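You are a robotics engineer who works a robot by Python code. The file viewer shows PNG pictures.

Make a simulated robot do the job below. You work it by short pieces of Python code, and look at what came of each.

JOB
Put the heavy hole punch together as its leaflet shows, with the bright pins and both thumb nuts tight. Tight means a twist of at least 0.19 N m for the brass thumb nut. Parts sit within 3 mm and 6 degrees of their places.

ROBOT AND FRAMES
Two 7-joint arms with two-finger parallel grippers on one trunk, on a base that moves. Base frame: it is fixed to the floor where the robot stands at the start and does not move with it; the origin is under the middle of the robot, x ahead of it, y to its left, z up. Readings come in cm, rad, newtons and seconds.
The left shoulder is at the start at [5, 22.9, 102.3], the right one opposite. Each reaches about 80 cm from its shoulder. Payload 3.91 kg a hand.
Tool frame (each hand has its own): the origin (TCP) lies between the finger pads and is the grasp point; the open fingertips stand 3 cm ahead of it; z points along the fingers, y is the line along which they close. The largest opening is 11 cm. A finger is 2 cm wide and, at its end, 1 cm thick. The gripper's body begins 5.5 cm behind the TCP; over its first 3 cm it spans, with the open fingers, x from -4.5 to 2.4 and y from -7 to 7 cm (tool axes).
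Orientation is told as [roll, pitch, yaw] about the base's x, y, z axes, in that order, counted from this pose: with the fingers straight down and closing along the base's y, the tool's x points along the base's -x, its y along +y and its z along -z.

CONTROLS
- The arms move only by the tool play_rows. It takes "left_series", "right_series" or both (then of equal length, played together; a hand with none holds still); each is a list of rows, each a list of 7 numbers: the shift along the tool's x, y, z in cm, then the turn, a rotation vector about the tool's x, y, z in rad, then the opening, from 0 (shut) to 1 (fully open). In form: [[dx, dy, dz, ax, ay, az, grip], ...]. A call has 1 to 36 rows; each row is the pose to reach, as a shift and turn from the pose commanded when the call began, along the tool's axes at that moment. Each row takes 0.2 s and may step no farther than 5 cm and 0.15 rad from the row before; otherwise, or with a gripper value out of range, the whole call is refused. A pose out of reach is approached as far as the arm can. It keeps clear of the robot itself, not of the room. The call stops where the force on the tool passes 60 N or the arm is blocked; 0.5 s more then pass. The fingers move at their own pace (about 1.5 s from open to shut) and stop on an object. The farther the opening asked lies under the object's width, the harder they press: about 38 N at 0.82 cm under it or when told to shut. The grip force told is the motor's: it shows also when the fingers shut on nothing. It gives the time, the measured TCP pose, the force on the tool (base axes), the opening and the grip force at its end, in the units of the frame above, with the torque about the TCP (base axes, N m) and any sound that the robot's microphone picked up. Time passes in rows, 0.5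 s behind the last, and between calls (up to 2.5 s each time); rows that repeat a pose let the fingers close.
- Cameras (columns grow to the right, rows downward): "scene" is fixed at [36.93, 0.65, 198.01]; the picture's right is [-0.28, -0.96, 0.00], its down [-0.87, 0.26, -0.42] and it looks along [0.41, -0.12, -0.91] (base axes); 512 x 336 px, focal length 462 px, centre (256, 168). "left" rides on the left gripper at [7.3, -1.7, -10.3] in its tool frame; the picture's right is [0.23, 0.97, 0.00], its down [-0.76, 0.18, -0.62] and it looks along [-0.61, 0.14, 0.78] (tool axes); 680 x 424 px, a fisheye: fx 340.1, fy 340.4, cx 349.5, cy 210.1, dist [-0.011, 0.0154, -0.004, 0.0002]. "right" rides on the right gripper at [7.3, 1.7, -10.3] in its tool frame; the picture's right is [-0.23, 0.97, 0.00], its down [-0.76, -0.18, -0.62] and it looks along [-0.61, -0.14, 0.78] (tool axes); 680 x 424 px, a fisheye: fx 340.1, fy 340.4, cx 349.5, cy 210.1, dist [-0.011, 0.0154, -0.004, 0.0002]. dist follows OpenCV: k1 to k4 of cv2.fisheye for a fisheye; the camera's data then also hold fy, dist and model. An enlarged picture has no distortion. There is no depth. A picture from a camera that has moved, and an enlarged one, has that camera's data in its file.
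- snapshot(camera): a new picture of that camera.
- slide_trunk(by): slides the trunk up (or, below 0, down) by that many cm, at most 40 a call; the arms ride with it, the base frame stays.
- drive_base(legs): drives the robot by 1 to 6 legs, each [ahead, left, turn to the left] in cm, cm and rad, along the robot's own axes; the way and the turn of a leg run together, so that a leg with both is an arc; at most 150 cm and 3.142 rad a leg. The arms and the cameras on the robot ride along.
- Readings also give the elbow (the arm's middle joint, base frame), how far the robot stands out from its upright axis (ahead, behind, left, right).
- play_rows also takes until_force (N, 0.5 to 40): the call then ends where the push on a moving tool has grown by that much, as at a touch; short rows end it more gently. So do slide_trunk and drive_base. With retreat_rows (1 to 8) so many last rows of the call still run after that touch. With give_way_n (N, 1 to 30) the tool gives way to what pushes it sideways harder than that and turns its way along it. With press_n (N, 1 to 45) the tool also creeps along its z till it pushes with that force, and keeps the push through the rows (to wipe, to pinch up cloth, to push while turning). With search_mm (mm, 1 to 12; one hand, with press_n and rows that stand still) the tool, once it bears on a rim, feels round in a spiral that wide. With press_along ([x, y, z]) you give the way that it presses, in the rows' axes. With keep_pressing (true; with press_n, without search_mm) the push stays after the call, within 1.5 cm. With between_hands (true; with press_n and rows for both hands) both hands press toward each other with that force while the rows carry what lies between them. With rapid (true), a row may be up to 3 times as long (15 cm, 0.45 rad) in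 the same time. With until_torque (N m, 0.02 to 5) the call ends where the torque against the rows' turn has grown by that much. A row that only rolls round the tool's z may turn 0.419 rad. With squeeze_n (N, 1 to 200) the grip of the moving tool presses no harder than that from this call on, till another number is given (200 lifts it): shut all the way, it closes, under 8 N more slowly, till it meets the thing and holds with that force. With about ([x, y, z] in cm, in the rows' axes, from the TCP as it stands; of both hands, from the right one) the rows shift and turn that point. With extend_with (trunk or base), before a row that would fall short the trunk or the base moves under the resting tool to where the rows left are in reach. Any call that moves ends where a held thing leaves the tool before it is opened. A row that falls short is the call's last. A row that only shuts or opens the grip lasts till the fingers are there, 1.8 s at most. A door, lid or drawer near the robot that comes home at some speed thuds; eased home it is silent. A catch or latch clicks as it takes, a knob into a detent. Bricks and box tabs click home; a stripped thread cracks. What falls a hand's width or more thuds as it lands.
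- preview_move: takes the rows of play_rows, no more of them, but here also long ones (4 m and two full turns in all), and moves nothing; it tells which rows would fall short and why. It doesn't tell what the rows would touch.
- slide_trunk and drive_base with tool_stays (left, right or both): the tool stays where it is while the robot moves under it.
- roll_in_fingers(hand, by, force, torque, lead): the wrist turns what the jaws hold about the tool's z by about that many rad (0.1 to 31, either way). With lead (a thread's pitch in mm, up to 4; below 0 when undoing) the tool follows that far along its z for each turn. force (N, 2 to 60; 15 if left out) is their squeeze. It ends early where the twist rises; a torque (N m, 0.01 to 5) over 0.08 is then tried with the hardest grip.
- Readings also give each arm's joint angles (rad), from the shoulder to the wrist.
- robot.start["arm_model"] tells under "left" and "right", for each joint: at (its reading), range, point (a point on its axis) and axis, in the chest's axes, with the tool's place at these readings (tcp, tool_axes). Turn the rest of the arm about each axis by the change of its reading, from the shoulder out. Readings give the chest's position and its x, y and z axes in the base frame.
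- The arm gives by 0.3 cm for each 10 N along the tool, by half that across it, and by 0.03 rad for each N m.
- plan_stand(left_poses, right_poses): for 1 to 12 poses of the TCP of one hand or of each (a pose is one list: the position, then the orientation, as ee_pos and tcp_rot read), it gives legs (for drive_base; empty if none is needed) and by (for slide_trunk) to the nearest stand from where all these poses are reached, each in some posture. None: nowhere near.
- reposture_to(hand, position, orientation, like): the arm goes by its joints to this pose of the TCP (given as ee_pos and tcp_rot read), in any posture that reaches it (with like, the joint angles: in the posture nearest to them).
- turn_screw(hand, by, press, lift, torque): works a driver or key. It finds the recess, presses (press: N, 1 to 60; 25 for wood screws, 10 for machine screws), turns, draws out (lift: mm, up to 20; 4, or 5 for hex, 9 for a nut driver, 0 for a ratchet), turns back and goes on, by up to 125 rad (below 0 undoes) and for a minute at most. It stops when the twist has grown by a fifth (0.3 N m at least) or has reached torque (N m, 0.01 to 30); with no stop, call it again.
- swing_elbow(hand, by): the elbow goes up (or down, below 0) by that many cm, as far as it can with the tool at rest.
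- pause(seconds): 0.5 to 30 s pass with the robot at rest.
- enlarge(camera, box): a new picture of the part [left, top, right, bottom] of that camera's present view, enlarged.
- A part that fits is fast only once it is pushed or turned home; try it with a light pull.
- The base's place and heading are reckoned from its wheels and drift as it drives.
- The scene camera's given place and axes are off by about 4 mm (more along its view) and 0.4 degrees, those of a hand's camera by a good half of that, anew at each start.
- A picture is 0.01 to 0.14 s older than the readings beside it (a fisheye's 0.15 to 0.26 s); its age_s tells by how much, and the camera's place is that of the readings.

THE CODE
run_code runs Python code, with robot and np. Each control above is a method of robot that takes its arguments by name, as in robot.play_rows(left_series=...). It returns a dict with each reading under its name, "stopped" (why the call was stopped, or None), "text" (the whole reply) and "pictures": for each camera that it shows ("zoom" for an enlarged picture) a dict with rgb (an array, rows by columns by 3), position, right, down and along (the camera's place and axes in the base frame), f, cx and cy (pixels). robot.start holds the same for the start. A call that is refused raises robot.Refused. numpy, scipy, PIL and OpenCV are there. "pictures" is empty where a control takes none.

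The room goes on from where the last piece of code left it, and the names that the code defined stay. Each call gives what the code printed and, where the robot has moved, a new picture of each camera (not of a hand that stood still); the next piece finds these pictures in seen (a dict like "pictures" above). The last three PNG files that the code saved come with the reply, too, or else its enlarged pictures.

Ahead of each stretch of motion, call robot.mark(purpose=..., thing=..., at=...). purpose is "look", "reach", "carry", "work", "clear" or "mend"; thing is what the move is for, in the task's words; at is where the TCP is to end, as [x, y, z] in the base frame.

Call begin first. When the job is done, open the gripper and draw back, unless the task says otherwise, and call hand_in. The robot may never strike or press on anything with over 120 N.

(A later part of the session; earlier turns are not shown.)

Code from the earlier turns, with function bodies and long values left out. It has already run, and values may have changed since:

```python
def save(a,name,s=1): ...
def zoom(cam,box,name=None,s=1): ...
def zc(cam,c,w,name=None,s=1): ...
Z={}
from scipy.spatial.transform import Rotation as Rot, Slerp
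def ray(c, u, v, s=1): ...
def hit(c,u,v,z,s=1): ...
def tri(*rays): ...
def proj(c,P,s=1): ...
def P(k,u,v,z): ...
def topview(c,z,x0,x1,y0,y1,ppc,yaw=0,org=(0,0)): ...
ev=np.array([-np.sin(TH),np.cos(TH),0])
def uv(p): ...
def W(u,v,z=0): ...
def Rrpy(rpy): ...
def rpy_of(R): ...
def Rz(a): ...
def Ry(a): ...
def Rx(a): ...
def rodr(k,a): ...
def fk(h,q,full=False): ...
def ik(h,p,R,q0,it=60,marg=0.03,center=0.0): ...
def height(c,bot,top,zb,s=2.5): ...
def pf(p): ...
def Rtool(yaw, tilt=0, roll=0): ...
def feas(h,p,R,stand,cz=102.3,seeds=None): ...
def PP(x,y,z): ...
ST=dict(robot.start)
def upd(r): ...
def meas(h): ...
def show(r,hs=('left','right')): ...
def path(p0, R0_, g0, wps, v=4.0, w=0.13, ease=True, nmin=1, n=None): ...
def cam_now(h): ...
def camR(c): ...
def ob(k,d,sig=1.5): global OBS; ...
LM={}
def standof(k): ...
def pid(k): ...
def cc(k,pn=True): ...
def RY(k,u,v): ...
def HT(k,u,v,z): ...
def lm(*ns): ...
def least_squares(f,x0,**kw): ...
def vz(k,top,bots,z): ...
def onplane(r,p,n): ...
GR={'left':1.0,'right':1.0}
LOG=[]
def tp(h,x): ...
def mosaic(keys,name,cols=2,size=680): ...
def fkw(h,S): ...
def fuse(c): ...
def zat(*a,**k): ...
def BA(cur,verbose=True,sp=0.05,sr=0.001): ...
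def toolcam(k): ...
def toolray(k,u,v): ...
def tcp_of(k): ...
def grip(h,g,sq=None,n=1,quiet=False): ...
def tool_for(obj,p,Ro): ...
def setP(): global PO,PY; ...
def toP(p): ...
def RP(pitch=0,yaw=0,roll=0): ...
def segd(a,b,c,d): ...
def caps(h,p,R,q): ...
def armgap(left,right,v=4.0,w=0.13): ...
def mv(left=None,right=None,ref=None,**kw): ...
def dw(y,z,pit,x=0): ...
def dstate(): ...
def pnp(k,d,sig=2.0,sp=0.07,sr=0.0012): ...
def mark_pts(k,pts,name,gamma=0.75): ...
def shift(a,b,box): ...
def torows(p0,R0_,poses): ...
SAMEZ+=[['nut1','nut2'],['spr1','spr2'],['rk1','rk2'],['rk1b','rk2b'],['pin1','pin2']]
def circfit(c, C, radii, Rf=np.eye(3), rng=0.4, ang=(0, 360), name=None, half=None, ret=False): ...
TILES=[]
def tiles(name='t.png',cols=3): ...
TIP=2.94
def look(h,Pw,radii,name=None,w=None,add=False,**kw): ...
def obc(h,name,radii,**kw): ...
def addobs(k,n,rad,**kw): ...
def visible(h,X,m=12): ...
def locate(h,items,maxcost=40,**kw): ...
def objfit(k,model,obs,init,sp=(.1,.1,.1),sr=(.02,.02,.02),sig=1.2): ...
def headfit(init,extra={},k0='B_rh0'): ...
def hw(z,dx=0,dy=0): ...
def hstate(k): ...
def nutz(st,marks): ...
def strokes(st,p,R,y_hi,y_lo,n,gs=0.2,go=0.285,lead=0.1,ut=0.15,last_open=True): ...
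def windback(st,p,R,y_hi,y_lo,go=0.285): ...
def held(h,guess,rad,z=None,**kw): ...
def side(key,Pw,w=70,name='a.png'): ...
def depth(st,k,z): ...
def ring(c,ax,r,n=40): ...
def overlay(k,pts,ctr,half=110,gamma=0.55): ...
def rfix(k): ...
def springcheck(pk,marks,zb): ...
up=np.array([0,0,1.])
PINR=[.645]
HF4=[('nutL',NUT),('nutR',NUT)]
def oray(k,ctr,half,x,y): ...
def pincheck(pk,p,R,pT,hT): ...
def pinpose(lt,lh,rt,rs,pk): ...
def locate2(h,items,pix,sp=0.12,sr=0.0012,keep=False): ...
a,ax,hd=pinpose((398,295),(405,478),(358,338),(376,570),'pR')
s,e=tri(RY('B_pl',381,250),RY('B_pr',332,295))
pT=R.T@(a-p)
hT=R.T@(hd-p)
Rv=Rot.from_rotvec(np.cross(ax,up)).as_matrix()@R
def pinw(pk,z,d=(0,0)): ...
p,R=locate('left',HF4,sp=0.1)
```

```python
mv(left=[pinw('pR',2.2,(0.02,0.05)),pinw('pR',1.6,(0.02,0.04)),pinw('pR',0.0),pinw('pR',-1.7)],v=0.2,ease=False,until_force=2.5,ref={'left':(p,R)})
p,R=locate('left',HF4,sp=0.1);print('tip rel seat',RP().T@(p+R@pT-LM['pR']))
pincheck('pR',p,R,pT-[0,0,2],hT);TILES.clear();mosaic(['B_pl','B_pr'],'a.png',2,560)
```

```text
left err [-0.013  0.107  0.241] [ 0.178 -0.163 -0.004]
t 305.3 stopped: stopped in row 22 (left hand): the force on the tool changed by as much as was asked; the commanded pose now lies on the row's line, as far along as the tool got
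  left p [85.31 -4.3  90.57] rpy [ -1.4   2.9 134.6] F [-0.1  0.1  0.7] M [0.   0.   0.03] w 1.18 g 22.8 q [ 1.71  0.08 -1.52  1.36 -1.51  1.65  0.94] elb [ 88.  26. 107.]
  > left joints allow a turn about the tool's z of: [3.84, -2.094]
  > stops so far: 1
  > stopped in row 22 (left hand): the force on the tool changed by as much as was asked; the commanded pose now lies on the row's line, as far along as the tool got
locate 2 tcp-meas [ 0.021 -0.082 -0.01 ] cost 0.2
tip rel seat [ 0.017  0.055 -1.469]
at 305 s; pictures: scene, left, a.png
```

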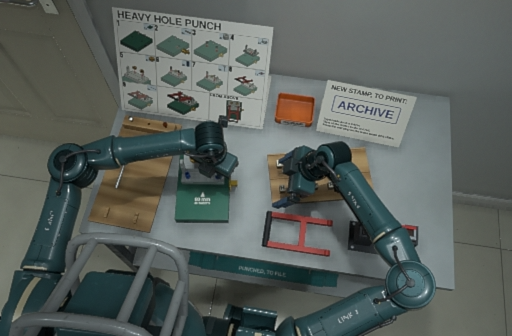

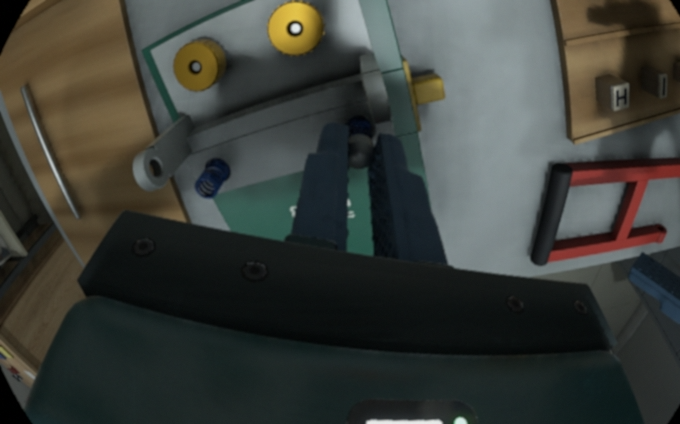

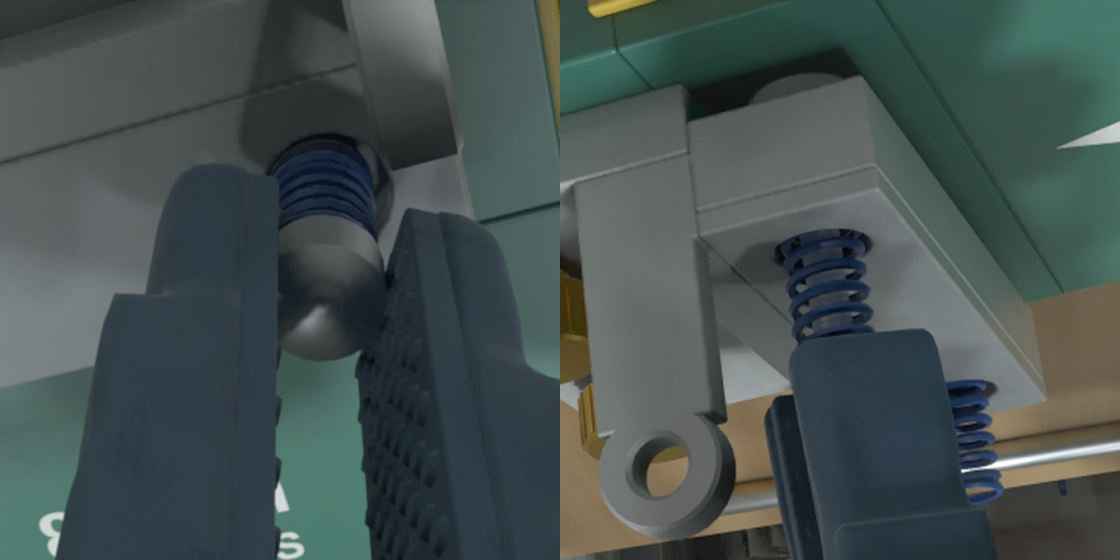

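```python
robot.mark(purpose="clear",thing="first bright pin",at=(p+[0,0,3]).tolist())
grip('left',0.2,quiet=True)
R4=Rtool(185);G=LM['pin1']+[0,0,TIP-0.68]
robot.mark(purpose="reach",thing="second bright pin",at=G.tolist())
wl=[(p+[0,0,1.8],R,0.2),(p+[0,0.3,3.4],R,0.2),(PP(6,5,12.0),Rtool(158),0.22),(G+[-1.2,-1.0,4.2],Rtool(183),0.23),(G+[0,0,1.5],R4,0.23)]
if 'every row' in mv(left=wl,pre=True):
    mv(left=wl,v=2.8,hold=2,ref={'left':(p,R)})
    PF2=[('pin1',PINR),('pinR',PINR)]
    zat('left',LM['pin1']-3*ev,300,'B_p1');mark_pts('B_p1',[LM[n] for n in('rk1','rk2','pin1','pinR','rodA')],'a.png')
    zat('right',LM['pR']+[0,0,2],60,'B_pr');rfix('B_pr');mosaic(['B_pr'],'b.png',1,680)
```

```text
11 rows: every row is in reach
left err [-0.029  0.076 -0.146] [-0.119  0.047 -0.096]
t 309.9 stopped: None
  left p [110.07  14.59  88.75] rpy [   0.1   -0.1 -175.1] F [0.  0.4 0.3] M [ 0.02 -0.01 -0.02] w 2.48 g 0.0 q [ 1.66  0.46 -1.55  0.92 -1.54  1.66  1.  ] elb [ 90.  37. 105.]
  > left joints allow a turn about the tool's z of: [4.014, -1.92]
  > stops so far: 1
at 310 s; pictures: scene, left, a.png, b.png
```

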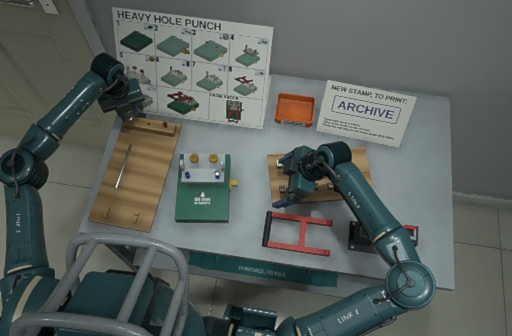

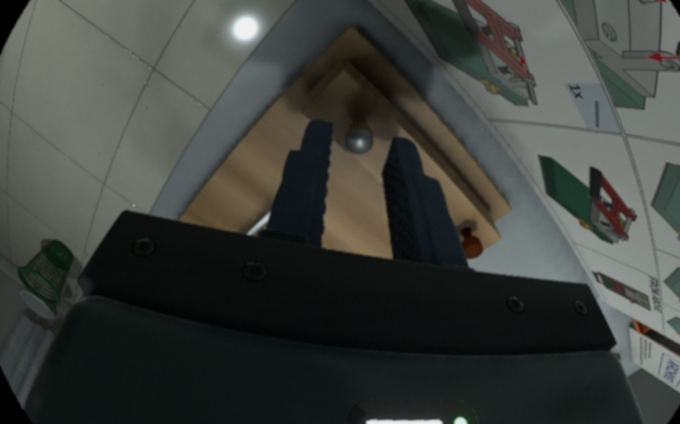

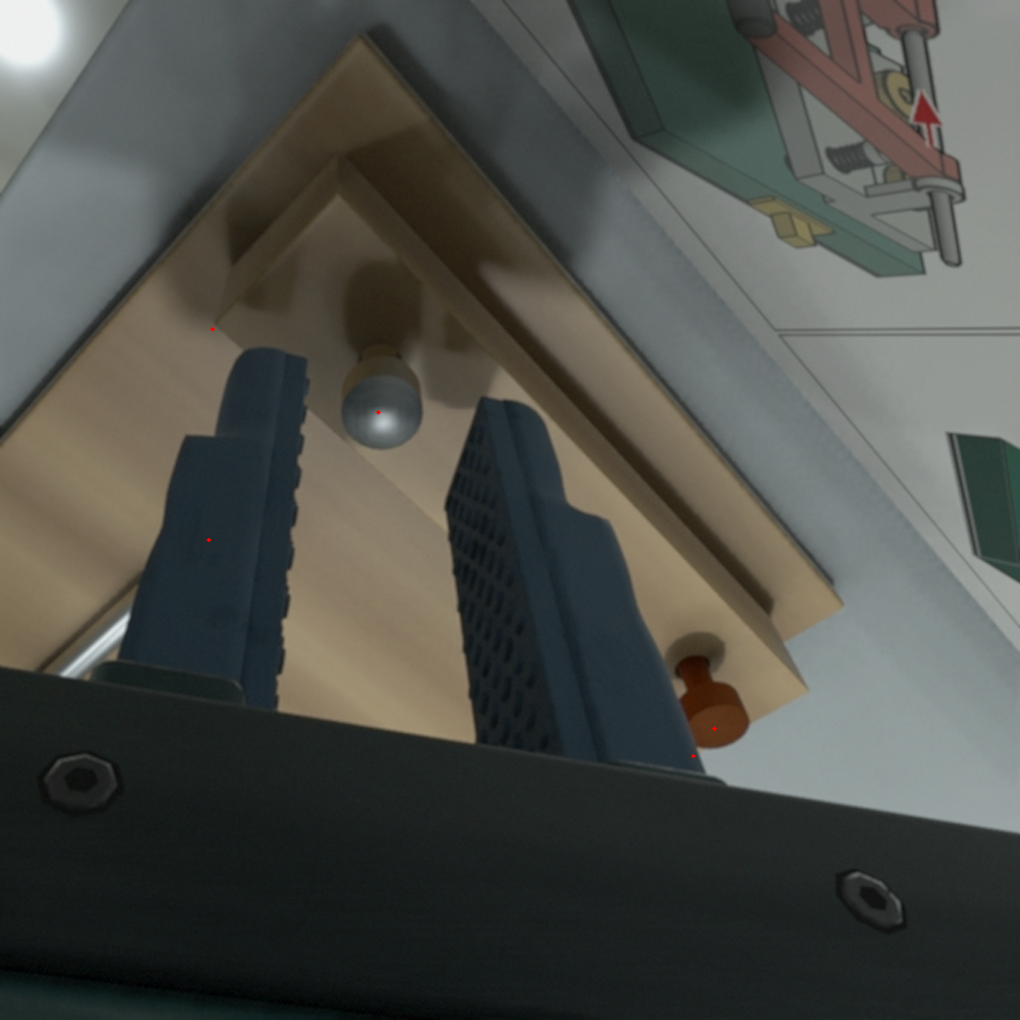

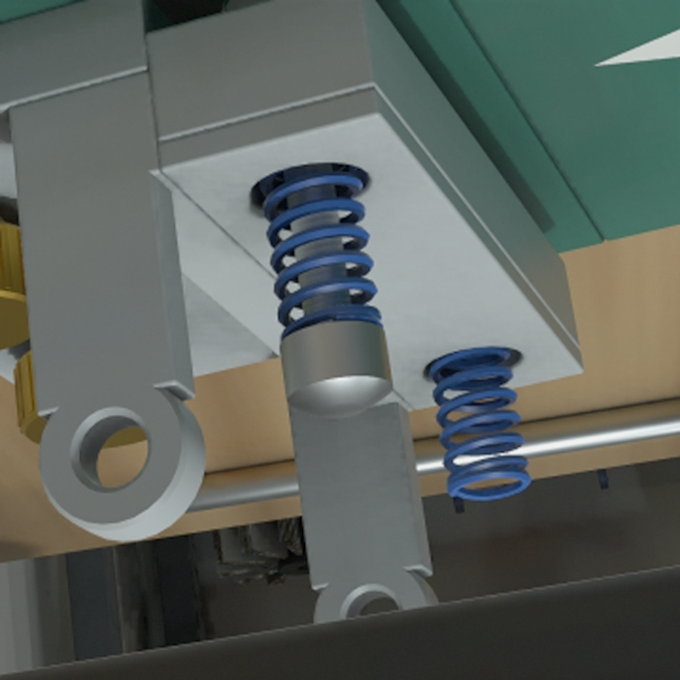

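```python
zr=toP(tri(RY('B_pr',339,391),(LM['pR'],up))[0])[2];zd=toP(tri(RY('B_pr',342,417),(LM['pR'],up))[0])[2];print('pin rim z',zr,'dome silhouette',zd)
p,R=locate2('left',[('pin1',PINR)],{'B_p1':{'rk1':(215,326)}},sp=0.08);print(R.T@(LM['pin1']-p))
mv(left=[(G+[0,0,0.9],R4,0.23),(G,R4,0.23)],v=0.7,hold=1,ref={'left':(p,R)},quiet=True)
p,R=locate('left',[('pin1',PINR)],rng=0.25,sp=0.08);e=R.T@(LM['pin1']-p);print(e)
assert np.hypot(e[0],e[1])<0.2 and 2.0<e[2]<2.5
grip('left',0,30);assert 1.1<ST['left_width']<1.45
R5=Rtool(185);hT=np.array([e[0],0.02,e[2]]);pT=hT+[0,0,4.2];Rv=R5
robot.mark(purpose="carry",thing="second bright pin",at=pinw('pL',-1.5)[0].tolist())
wl=[(p+[0,0,1.7],R,0),(p+[0,0,3.4],R,0),(p+[-1,-0.5,6.0],R4,0),(PP(6.0,3.0,14.5),R5,0),pinw('pL',4.3,(0.2,-0.2)),pinw('pL',2.75)]
mv(left=wl,v=2.0,hold=3,ref={'left':(p,R)})
p,R=locate('left',HF4);print('tip rel seat',RP().T@(p+R@pT-LM['pL']))
pincheck('pL',p,R,pT,hT);TILES.clear();mosaic(['B_pl','B_pr'],'a.png',2,680)
```

```text
pin rim z 5.264117649484633 dome silhouette 5.596046637679451
locate2 tcp-meas [-0.029 -0.043 -0.059] cost 9.5 [2.1 1.9]
[0.061 0.028 3.555]
locate 1 tcp-meas [ 0.01  -0.046  0.036] cost 0.1
[0.022 0.067 2.35 ]
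t 311.6 stopped: None
  left p [110.07  14.62  87.46] rpy [  -0.1    0.  -175. ] F [-0.2  0.1  0. ] M [-0.02 -0.01  0.03] w 1.17 g 29.8 q [ 1.64  0.47 -1.56  0.94 -1.55  1.64  1.01] elb [ 90.  37. 105.]
  > left joints allow a turn about the tool's z of: [4.014, -1.92]
  > stops so far: 1
left err [ 0.045 -0.027  0.156] [0.15  0.244 0.362]
t 316.5 stopped: None
  left p [87.76  3.1  95.06] rpy [  -0.2   -0.2 -174.6] F [0.1 0.4 0.4] M [-0.01  0.    0.  ] w 1.16 g 30.2 q [ 1.76  0.31 -1.46  1.52 -1.39  1.75  1.78] elb [ 89.  33. 108.]
  > left joints allow a turn about the tool's z of: [4.712, -1.222]
  > stops so far: 1
locate 2 tcp-meas [ 0.025 -0.032  0.022] cost 0.2
tip rel seat [ 0.056 -0.032  2.928]
at 317 s; pictures: scene, left, a.png
```

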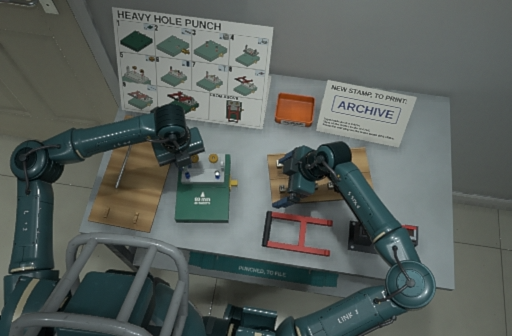

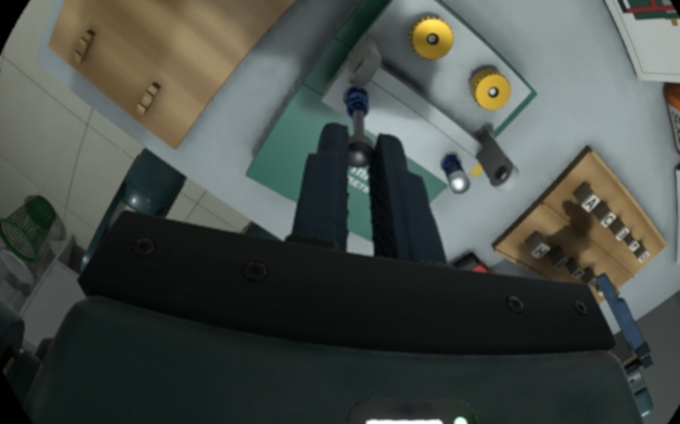

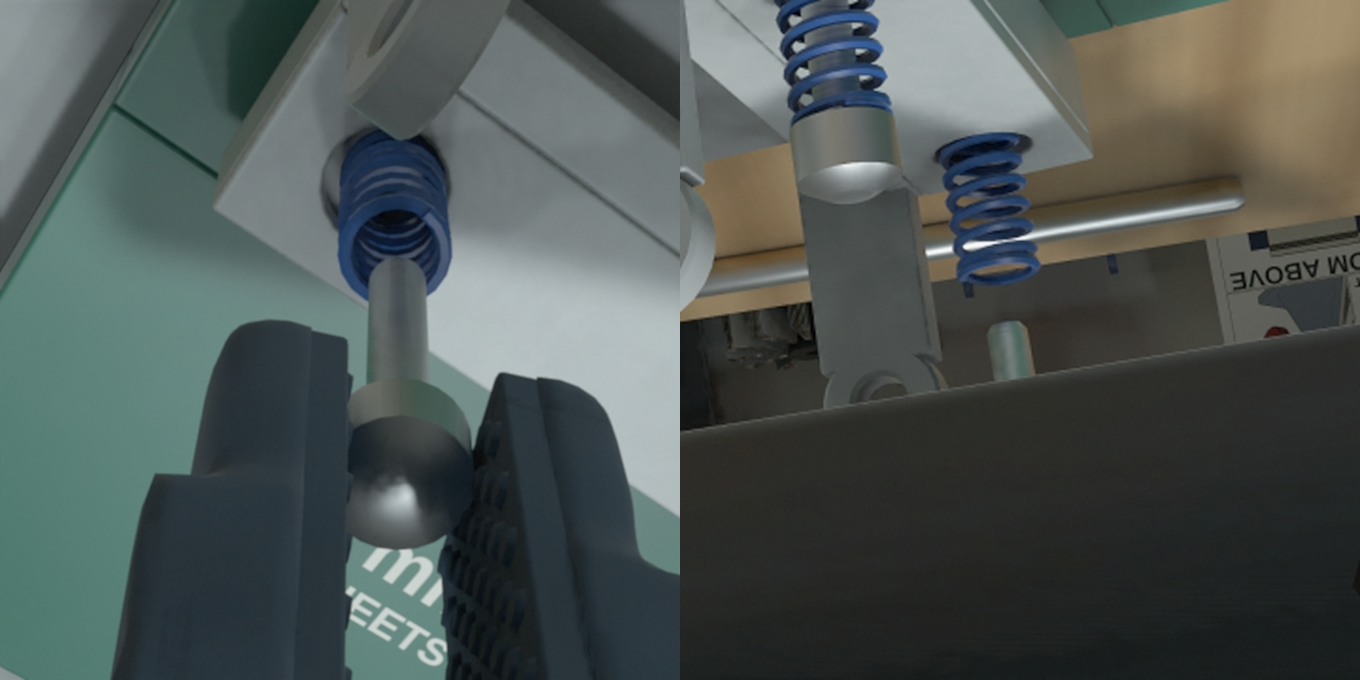

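```python
a,ax,hd=pinpose((397.5,283),(403,483),(328,333),(333.5,375),'pL')
s,e=tri(RY('B_pl',395,250),RY('B_pr',319,270));print('spring top',RP().T@(s-LM['pL']),e)
pT=R.T@(a-p);Rv=R;so=RP().T@(s-LM['pL'])
mv(left=[pinw('pL',2.3,so[:2]*0.5),pinw('pL',1.6,so[:2]*0.4),pinw('pL',0.0),pinw('pL',-1.7)],v=0.2,ease=False,until_force=2.5,ref={'left':(p,R)})
p,R=locate('left',HF4,sp=0.1);t=RP().T@(p+R@pT-LM['pL']);print('tip rel seat',t)
if t[2]<-1.0:
    robot.mark(purpose="clear",thing="second bright pin",at=(p+[0,0,3]).tolist())
    grip('left',0.2,quiet=True);p,R=locate('left',HF4,sp=0.1)
pincheck('pL',p,R,pT-[0,0,3],hT);TILES.clear();mosaic(['B_pl','B_pr'],'a.png',2,560)
```

```text
miss [0.021 0.021] tip rel seat (P) [ 0.096 -0.046  2.909] tip in tool [0.053 0.048 6.569] lean deg (P) [2.064 1.976] lean in tool [ 2.441 -1.174] head in tool [ 0.252 -0.039  1.948] len 4.626233434888771
spring top [ 0.072 -0.054  1.938] [0.015 0.015]
left err [0.113 0.02  1.387] [ 0.049  0.018 -0.023]
t 320.9 stopped: stopped in row 19 (left hand): the force on the tool changed by as much as was asked; the commanded pose now lies on the row's line, as far along as the tool got
  left p [87.82  3.16 91.86] rpy [  -0.2   -0.2 -174.6] F [-0.4  0.8  0. ] M [0.03 0.01 0.02] w 1.16 g 30.3 q [ 1.71  0.32 -1.49  1.55 -1.44  1.7   1.79] elb [ 89.  33. 107.]
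  > left joints allow a turn about the tool's z of: [4.712, -1.222]
  > stops so far: 1
  > stopped in row 19 (left hand): the force on the tool changed by as much as was asked; the commanded pose now lies on the row's line, as far along as the tool got
locate 2 tcp-meas [-0.065 -0.055 -0.037] cost 1.6
tip rel seat [ 0.06  -0.013 -0.35 ]
at 321 s; pictures: scene, left, a.png
```

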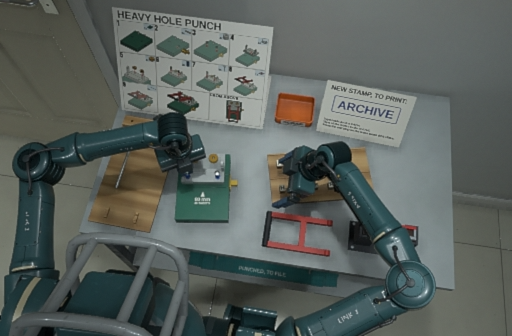

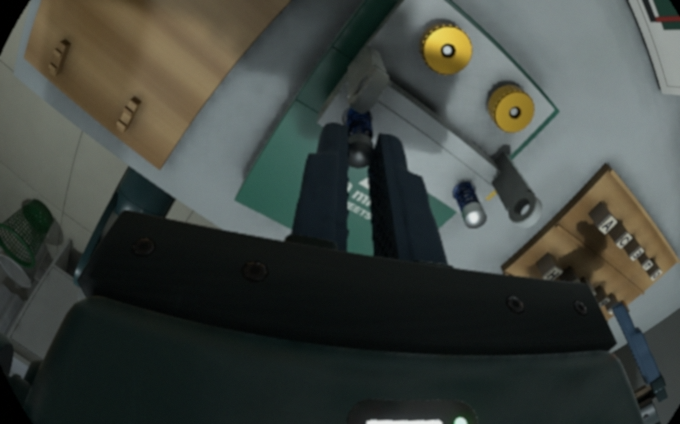

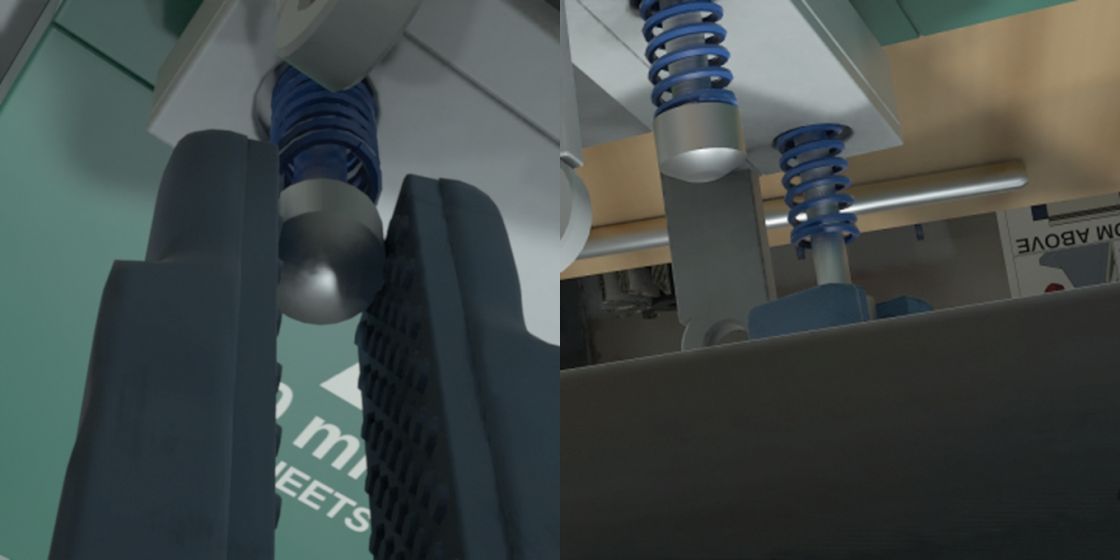

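```python
mv(left=[pinw('pL',-0.3,(-0.02,0.025)),pinw('pL',-1.7,(-0.02,0.025))],v=0.15,ease=False,until_force=3,ref={'left':(p,R)})
p,R=locate('left',HF4,sp=0.1);t=RP().T@(p+R@pT-LM['pL']);print('tip rel seat',t)
if t[2]<-1.0:
    robot.mark(purpose="clear",thing="second bright pin",at=(p+[0,0,3]).tolist())
    grip('left',0.2,quiet=True);p,R=locate('left',HF4,sp=0.1)
pincheck('pL',p,R,pT-[0,0,3],hT);TILES.clear();mosaic(['B_pl','B_pr'],'a.png',2,560)
```

```text
left err [-0.065 -0.09   0.177] [ 0.049  0.018 -0.023]
t 325.3 stopped: None
  left p [87.63  3.08 90.65] rpy [  -0.2   -0.2 -174.6] F [ 0.1 -0.7  1.9] M [-0.01 -0.04 -0.03] w 1.16 g 30.4 q [ 1.69  0.33 -1.5   1.57 -1.45  1.68  1.8 ] elb [ 89.  33. 106.]
  > left joints allow a turn about the tool's z of: [4.712, -1.222]
  > stops so far: 1
locate 2 tcp-meas [0.033 0.015 0.021] cost 0.8
tip rel seat [-0.023 -0.053 -1.502]
locate 2 tcp-meas [ 0.012 -0.04  -0.013] cost 0.2
at 326 s; pictures: scene, left, a.png
```

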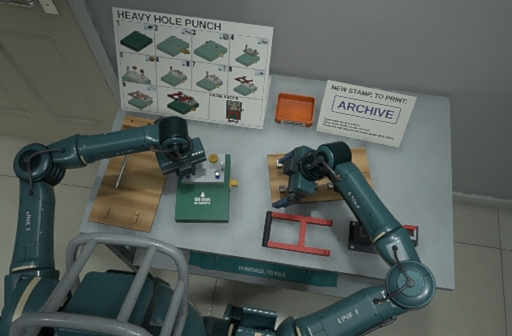

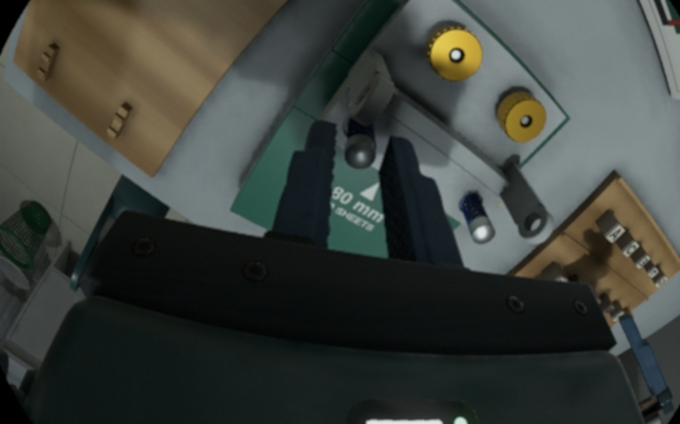

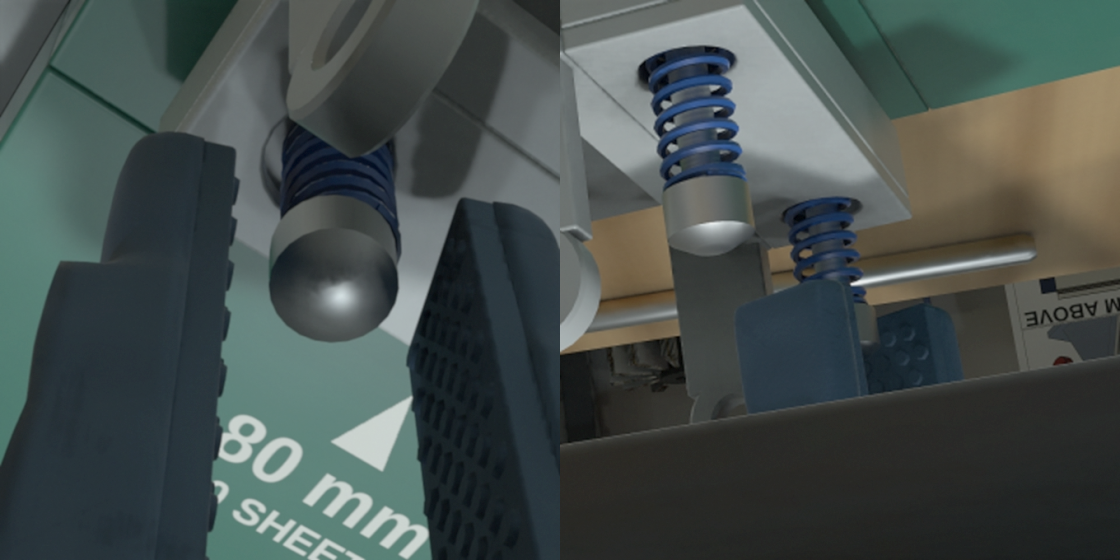

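```python
pl,Rl_=p,R
ob('B_rod1',{'rodB':(507,563.5)},1.5);ob('tray2',{'rodB':(323,645)},4);SAMEZ.append(['rodA','rodB'])
BA('B',sp=0.12,verbose=False);setP();lm('rodA','rodB','cb1','cb2','cb3','cb4','eyeN','eyeF')
print('rod',np.linalg.norm(LM['rodA']-LM['rodB']),np.degrees(np.arctan2(*(LM['rodA']-LM['rodB'])[1::-1])))
e=LM['cb3']+LM['cb4']-LM['cb1']-LM['cb2']+LM['eyeF']-LM['eyeN'];LY=np.degrees(np.arctan2(e[1],e[0]))-90
dxl=HT('lever',1085,223,81.7)-HT('lever',263,100,81.7);print(LY,np.degrees(np.arctan2(dxl[1],dxl[0])));LY=np.degrees(np.arctan2(dxl[1],dxl[0]))
RL=Rz(np.radians(LY));cb=(LM['cb1']+LM['cb2']+LM['cb3']+LM['cb4'])/4;LO=cb+RL[:,0]*(((LM['eyeN']+LM['eyeF'])/2-cb)@RL[:,0]);LO[2]=80.2+0.8;print('hinge',LO,uv(LO))
Rg=Rtool(LY+180,28);GL=LO-9.3*RL[:,0];GL[2]=80.2+0.25+0.46;GL=GL-TIP*Rg[:,2]
Lt=(Rg.T@(LO-GL),Rg.T@RL)
HNG=PP(2.45,-0.05,5.92)
pF,RF=tool_for(Lt,HNG,RP(14));print(toP(pF),np.degrees(rpy_of(RF)))
rd=(LM['rodA']-LM['rodB']);rd[2]=0;rd/=np.linalg.norm(rd);Rr=Rtool(np.degrees(np.arctan2(rd[1],rd[0]))+180);GRd=np.r_[(LM['rodB']+0.23*rd)[:2],80.9+0.1+TIP]
wl=[(pl+[0,0,1.8],Rl_,0.2),(pl+[0,0.5,3.4],Rl_,0.2),(GRd+[-0.5,-4,7],Rtool(160),0.2),(GRd+[0,0,1.6],Rr,0.2)]
wr=[(GL+[3,-1,9],Rtool(65,12),1),(GL+[0,0,3.2],Rg,1)]
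armgap(wl,wr);mv(left=wl,right=wr,pre=True)
wl2=wl+[(PP(2.45,20,8.6),Rtool(73.2),0),(PP(2.45,20,8.61),Rtool(73.2),0),(PP(2.45,6.55,8.6),Rtool(73.2),0)]
wr2=wr+[(GL,Rg,1),(GL+[0,0,9],Rg,1),(pF+[0,0,3],RF,1),(pF,RF,1)]
armgap(wl2,wr2);mv(left=wl2,right=wr2,pre=True);
```

```text
PO [86.615 -0.677 83.042] PY -16.736203148490226
  rodA [103.983  16.429  81.148] ± [0.059 0.055 0.116]
  rodB [91.892 22.595 81.148] ± [0.091 0.076 0.118]
  cb1 [ 62.211 -21.069  81.654] ± [0.071 0.069 0.154]
  cb2 [ 62.835 -19.76   81.652] ± [0.071 0.068 0.155]
  cb3 [ 68.901 -22.553  81.651] ± [0.075 0.066 0.154]
  cb4 [ 68.272 -23.9    81.655] ± [0.076 0.068 0.154]
  eyeN [ 58.404 -25.893  81.181] ± [0.074 0.08  0.166]
  eyeF [ 65.721 -29.308  81.179] ± [0.079 0.08  0.166]
rod 13.572956862323165 -27.018688483764166
-114.933356193264 -115.22145384113628
hinge [ 62.692 -27.897  81.   ] [68.604  1.451]
[-7.307 -0.05  10.935] [ -0.     14.    163.264]
gap [14. 16. 18. 21. 24. 27. 28. 27. 27.] q {'left': array([ 1.56,  0.96, -1.49,  1.99, -1.54,  1.64,  1.01]), 'right': array([ 2.29,  0.6 , -2.36,  2.14, -1.38,  1.48,  2.81])}
9 rows: every row is in reach
gap [14. 16. 17. 19. 22. 25. 27. 28. 28. 27. 26. 28. 29. 29. 29. 28. 26. 24. 22. 19. 17. 14. 12. 10.  9.  8.  7.  5.  2.  1.] q {'left': array([ 1.67,  0.38, -1.45,  1.52, -1.48,  1.74, -0.26]), 'right': array([ 2.15,  0.35, -1.83,  1.95, -1.32,  1.29,  1.37])}
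30 rows: every row is in reach
at 326 s; pictures: scene
```

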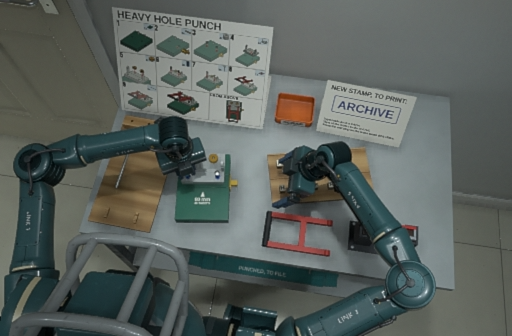

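```python
Rg=Rtool(LY+180,40);GL=LO-9.0*RL[:,0];GL[2]=80.2+0.22+0.63;GL=GL-TIP*Rg[:,2]
Lt=(Rg.T@(LO-GL),Rg.T@RL);pF,RF=tool_for(Lt,HNG,RP(14))
wr=[(GL+[3,-2,9],Rtool(65,20),1),(GL+[0,0,3.0],Rg,1)]
wl2=wl+[(PP(2.45,20,8.6),Rtool(73.2),0),(PP(2.45,20,8.61),Rtool(73.2),0),(PP(2.45,6.55,8.6),Rtool(73.2),0)]
wr2=wr+[(GL,Rg,1),(GL+[0,0,9],Rg,1),(pF+[0,0,3],RF,1),(pF,RF,1)]
armgap(wl2,wr2)
if 'every row' in mv(left=wl2,right=wr2,pre=True):
    robot.mark(purpose="reach",thing="lever and hinge rod",at=GL.tolist())
    mv(left=wl,right=wr,v=2.8,w=0.11,hold=2,ref={'left':(pl,Rl_)})
    zat('right',LO-6.5*RL[:,0],420,'B_v1');mark_pts('B_v1',[LM[n] for n in('cb1','cb2','cb3','cb4','eyeN','eyeF')],'a.png')
    zat('left',LM['rodB']+4*rd,420,'B_d1');mark_pts('B_d1',[LM[n] for n in('rodA','rodB','bBL','sBl','sFl','nutL')],'b.png')
    zat('scene',PP(2,0,3),85,'0_s3','c.png',2)
```

```text
gap [14. 16. 17. 19. 22. 25. 27. 28. 28. 26. 23. 23. 24. 25. 25. 25. 25. 24. 22. 20. 17. 15. 13. 11. 10. 10.  8.  6.  3.  2.] q {'left': array([ 1.67,  0.38, -1.45,  1.52, -1.48,  1.74, -0.26]), 'right': array([ 2.21,  0.35, -1.88,  2.1 , -1.54,  1.21,  1.57])}
30 rows: every row is in reach
left err [-0.037  0.089 -0.19 ] [-0.229  0.182 -0.173]
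right err [ 0.027 -0.214  0.078] [ 0.021 -0.107  0.211]
t 328.9 stopped: None
  left p [92.06 22.58 85.35] rpy [  0.3  -0.1 152.8] F [0.3 0.2 0.1] M [0.04 0.03 0.03] w 2.16 g 0.0 q [ 1.54  0.97 -1.47  1.99 -1.55  1.64  1.  ] elb [ 87.  52. 102.]
  right p [ 67.36 -18.26  86.38] rpy [-0.1 39.9 64.9] F [-0.4  0.1 -0.6] M [0.01 0.01 0.01] w 10.95 g 0.0 q [ 2.2   0.48 -2.34  2.11 -1.42  1.62  2.91] elb [ 55. -25. 118.]
  > left joints allow a turn about the tool's z of: [4.014, -1.92]
  > right joints allow a turn about the tool's z of: [0.0, -5.934]
  > stops so far: 1
at 329 s; pictures: scene, right, left, a.png, b.png, c.png
```

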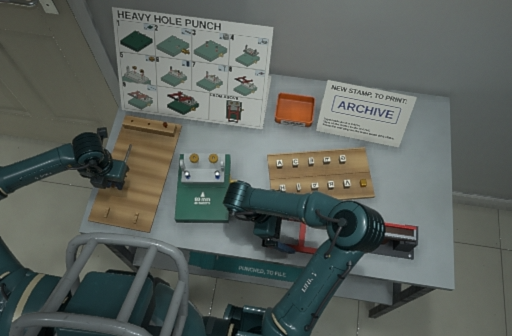

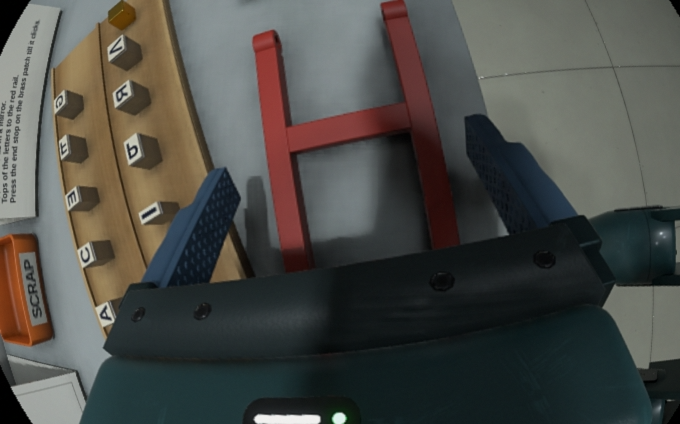

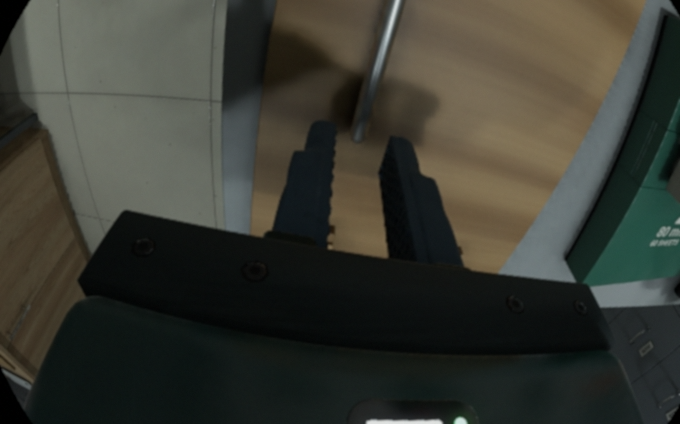

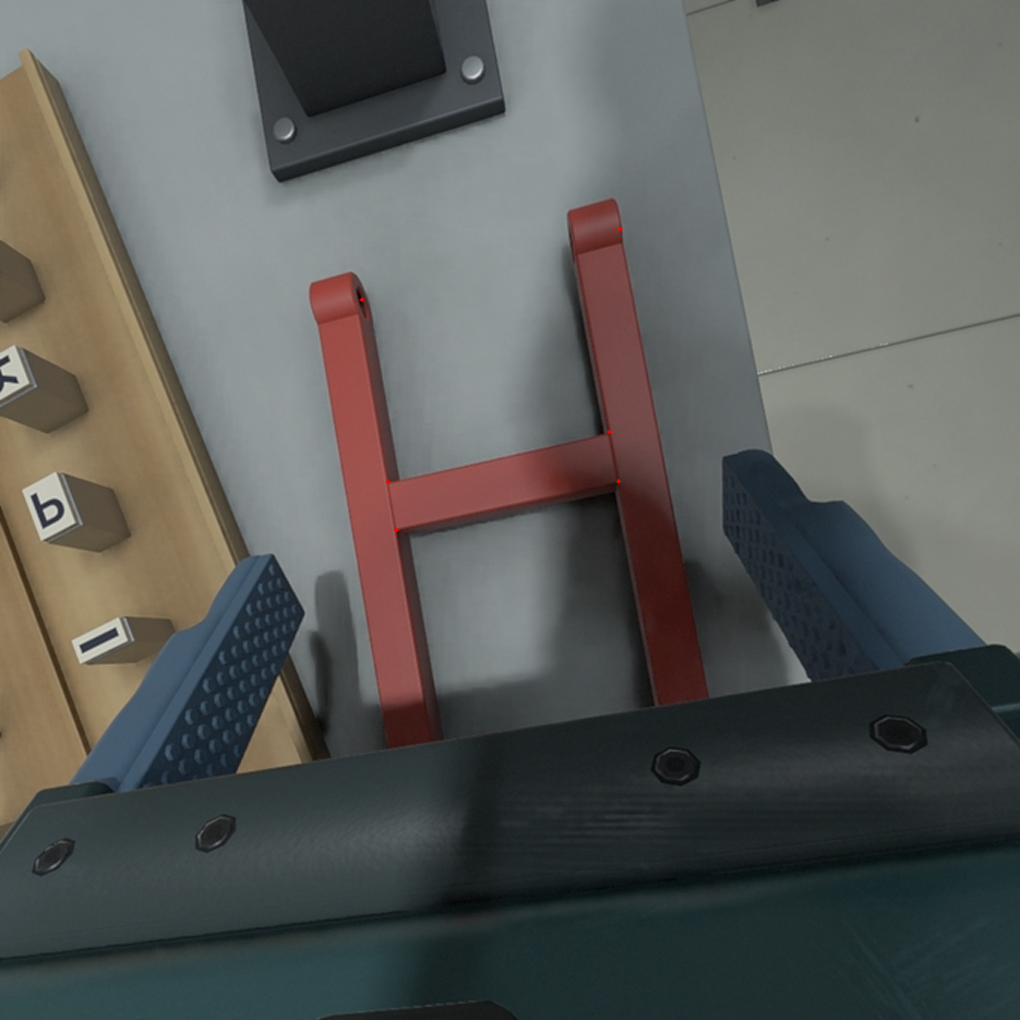

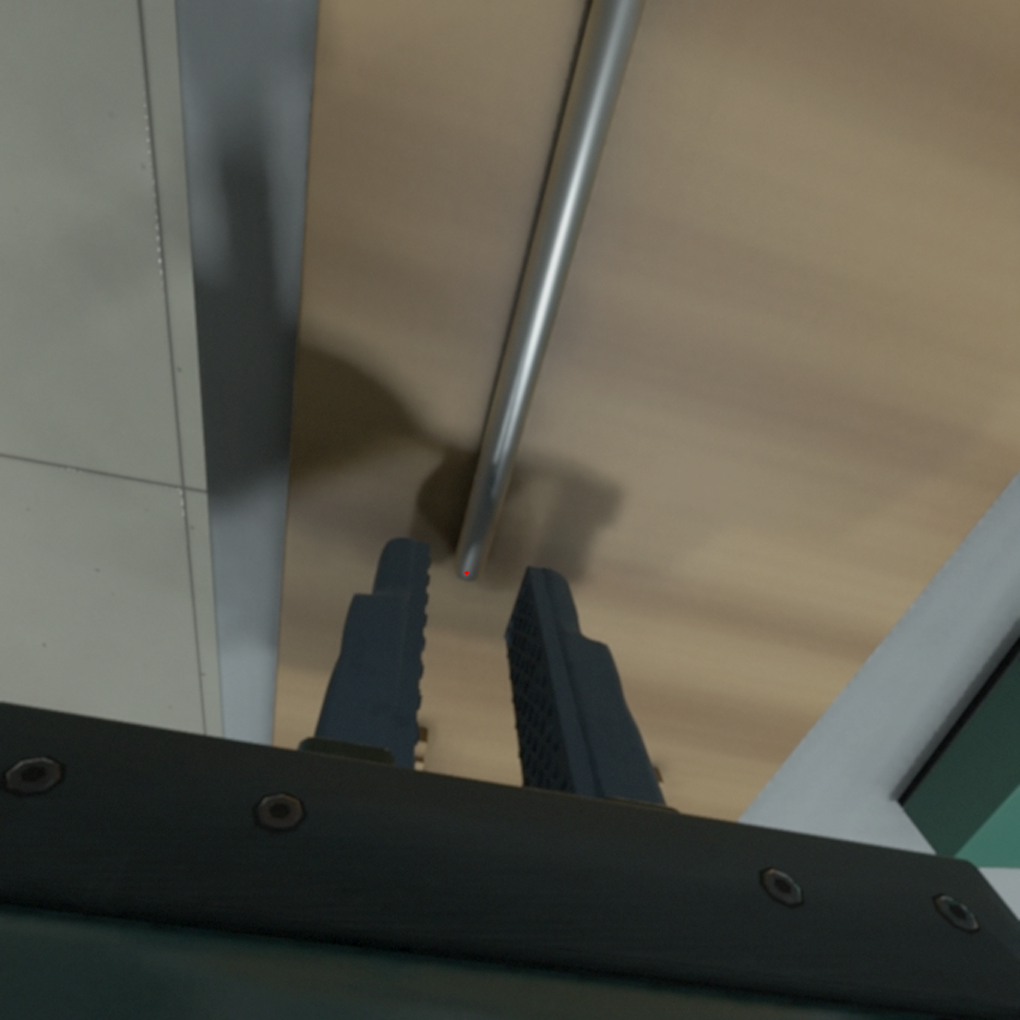

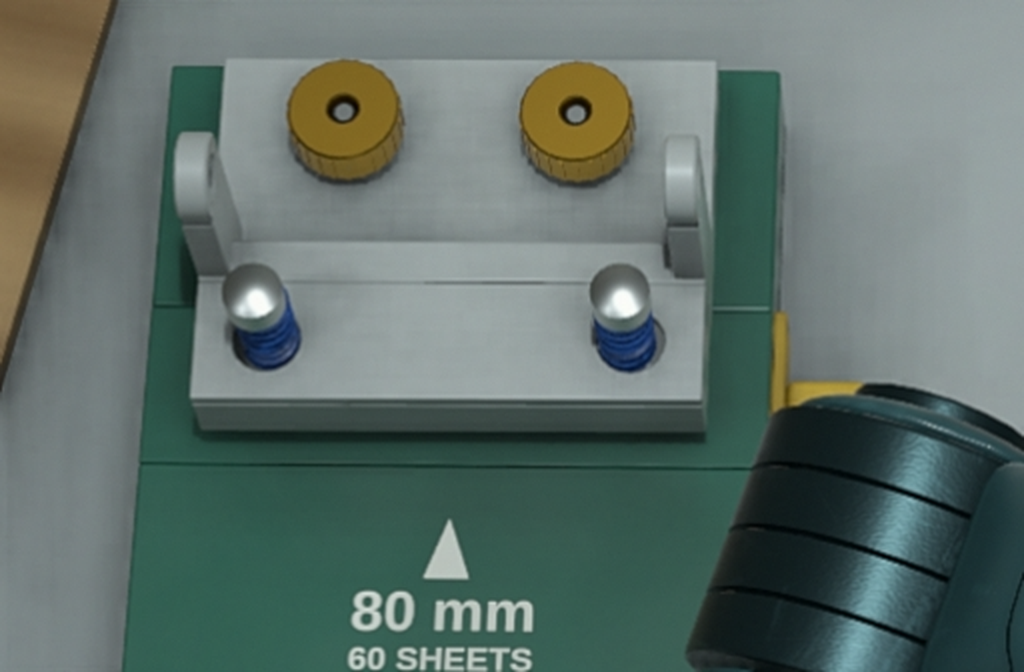

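```python
zat('right',LO-3.3*RL[:,0],210,'B_v2');mark_pts('B_v2',[LM[n] for n in('cb1','cb2','cb3','cb4')],'a.png')
n=RL[:,1];o=HT('r0',600,530,LM['cb1'][2])
for nm,q in {'top1':(284,481),'top2':(1092,606),'bot1':(330,436),'bot2':(1060,552),'hole':(252,457),'handle':(1127,590)}.items(): print(nm,RL.T@(onplane(RY('r0',*q),o,n)-LO))
REL=RL@np.array([[0,0,1],[1,0,0],[0,1,0.]]).T
c0=onplane(RY('r0',252,457),o,n);print(RL.T@(circfit(cc('r0'),c0,[.45,.8],Rf=REL,rng=0.1,name='eye')-LO))
o2=HT('r0',600,851,LM['cb1'][2]);c0=onplane(RY('r0',234,778),o2,n);print(RL.T@(circfit(cc('r0'),c0,[.45,.8],Rf=REL,rng=0.1,name='eyeF')-LO))
zat('left',LM['rodB']+0.7*rd,70,'B_d2');overlay('B_d2',np.vstack([ring(LM['rodB']+[0,0,0.1],rd,.25,16),ring(LM['rodB']+[0,0,0.1]+0.4*rd,rd,.37,16),ring(LM['rodB']+[0,0,0.1]+1.5*rd,rd,.37,16)]),LM['rodB']+0.7*rd,250)
z=zoom('left',[130,0,680,10]);Z['B_d3']=dict(z,s=1,cam='left',tcp=meas('left'));fuse(Z['B_d3']);print(proj(cc('B_d3'),LM['rodA']))
overlay('B_d3',np.vstack([ring(LM['rodA']+[0,0,0.1],rd,.25,16),ring(LM['rodA']+[0,0,0.1]-0.4*rd,rd,.37,16),ring(LM['rodA']+[0,0,0.1]-1.5*rd,rd,.37,16)]),LM['rodA']-0.7*rd,60)
tiles(cols=4)
```

```text
top1 [-0.639 -4.707  0.7  ]
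top2 [-15.239  -4.707   0.571]
bot1 [-1.174 -4.707 -0.765]
bot2 [-14.673  -4.707  -0.848]
hole [ 0.022 -4.707  0.181]
handle [-15.925  -4.707  -0.051]
[ 0.06  -4.707  0.104]
[0.039 3.368 0.09 ]
[[302.472  66.108]]
at 329 s; pictures: a.png, t.png
```

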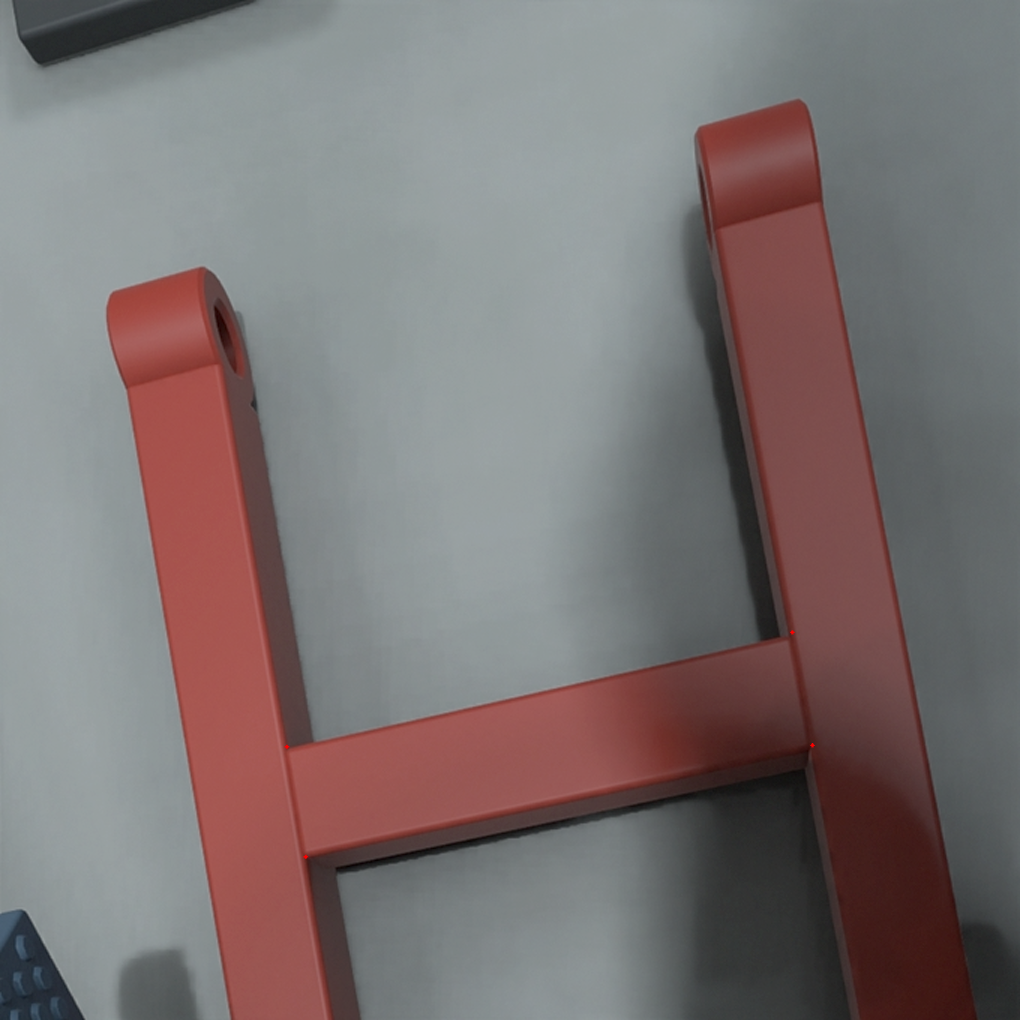

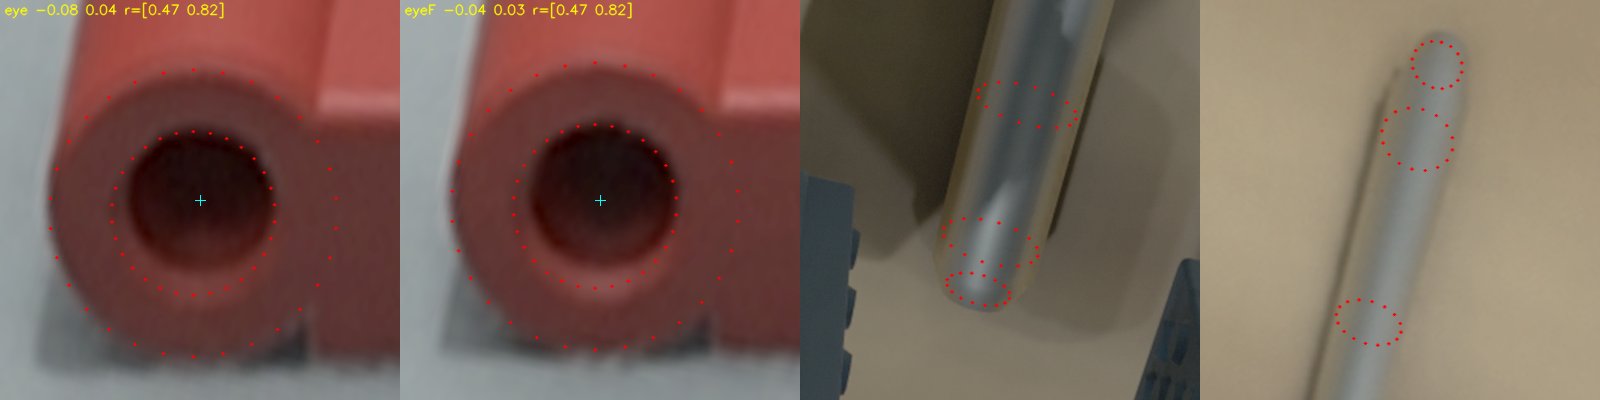

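```python
ob('B_v2',{'cb1':(792,636),'cb2':(812,748),'cb3':(307,858),'cb4':(288,747),'jFo':(128,388),'jFi':(219,363),'jNi':(718,230),'jNo':(822,202)},2)
ob('lever',{'jFo':(1087,223),'jFi':(1081,293),'jNi':(1045,669),'jNo':(1039,743)},2.5);ob('r0',{'jNo':(284,481),'jNi':(281,538),'jFi':(264,801),'jFo':(262,849)},2.5)
SAMEZ.append(['jFo','jFi','jNi','jNo'])
BA('B',sp=0.1,verbose=False);setP()
J=np.mean([LM[n] for n in('jFo','jFi','jNi','jNo')],0);e=LM['jFo']+LM['jFi']-LM['jNi']-LM['jNo']+LM['cb3']+LM['cb4']-LM['cb1']-LM['cb2'];cb=np.mean([LM['cb%d'%i] for i in(1,2,3,4)],0)
LY=np.degrees(np.arctan2(e[1],e[0]))-90;print(LY,np.degrees(np.arctan2(*(J-cb)[1::-1])),J[2]-cb[2])
RL=Rz(np.radians(LY));LO=J+RL@[0.64,0,-0.6];print(LO)
LMod={n:RL.T@(LM[n]-LO) for n in('cb1','cb2','cb3','cb4','jFo','jFi','jNi','jNo')};print(LMod)
Rg=Rtool(LY+180,40);GL=LO-9.0*RL[:,0];GL[2]=80.2+0.24+0.63;GL=GL-TIP*Rg[:,2]
pl,Rl_=locate2('left',[],{'B_d1':{'rodB':(467,577)}},sp=0.06)
GRd=np.r_[(LM['rodB']+0.18*rd)[:2],80.9+0.1+TIP];print(GRd-pl)
mv(left=[(GRd,Rr,0.2)],right=[(GL,Rg,1)],v=0.6,ease=False,until_force=3,ref={'left':(pl,Rl_),'right':tcp_of('B_v2')})
```

```text
PO [86.617 -0.675 83.04 ] PY -16.74839306010947
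-115.08368290350862 -114.95645541570242 -0.038492412879222115
[ 62.732 -27.882  80.997]
{'cb1': array([-5.969, -3.357,  0.638]), 'cb2': array([-7.415, -3.347,  0.637]), 'cb3': array([-7.448,  3.325,  0.637]), 'cb4': array([-5.954,  3.325,  0.641]), 'jFo': array([-0.64,  4.69,  0.6 ]), 'jFi': array([-0.63 ,  3.378,  0.599]), 'jNi': array([-0.647, -3.376,  0.6  ]), 'jNo': array([-0.642, -4.691,  0.6  ])}
locate2 tcp-meas [ 0.078 -0.072 -0.005] cost 2.4 [0.4]
[-0.095  0.007 -1.405]
left err [-0.083  0.015  0.23 ] [ 0.23  -0.053 -0.174]
right err [ 0.102 -0.03  -0.002] [ 0.089  0.442 -0.483]
t 330.6 stopped: None
  left p [91.96 22.53 84.17] rpy [ -0.2  -0.1 152.8] F [-0.3 -1.1 -0.1] M [0. 0. 0.] w 2.16 g 0.1 q [ 1.52  0.96 -1.49  1.99 -1.58  1.62  1.01] elb [ 87.  52. 102.]
  right p [ 67.45 -18.05  83.32] rpy [ 0.6 40.1 64.8] F [-0.7 -0.2  0. ] M [-0.01 -0.04 -0.01] w 10.95 g 0.1 q [ 2.11  0.47 -2.34  2.09 -1.48  1.61  2.96] elb [ 57. -25. 116.]
  > left joints allow a turn about the tool's z of: [4.014, -1.92]
  > right joints allow a turn about the tool's z of: [0.0, -5.934]
  > stops so far: 1
at 331 s; pictures: scene, right, left
```

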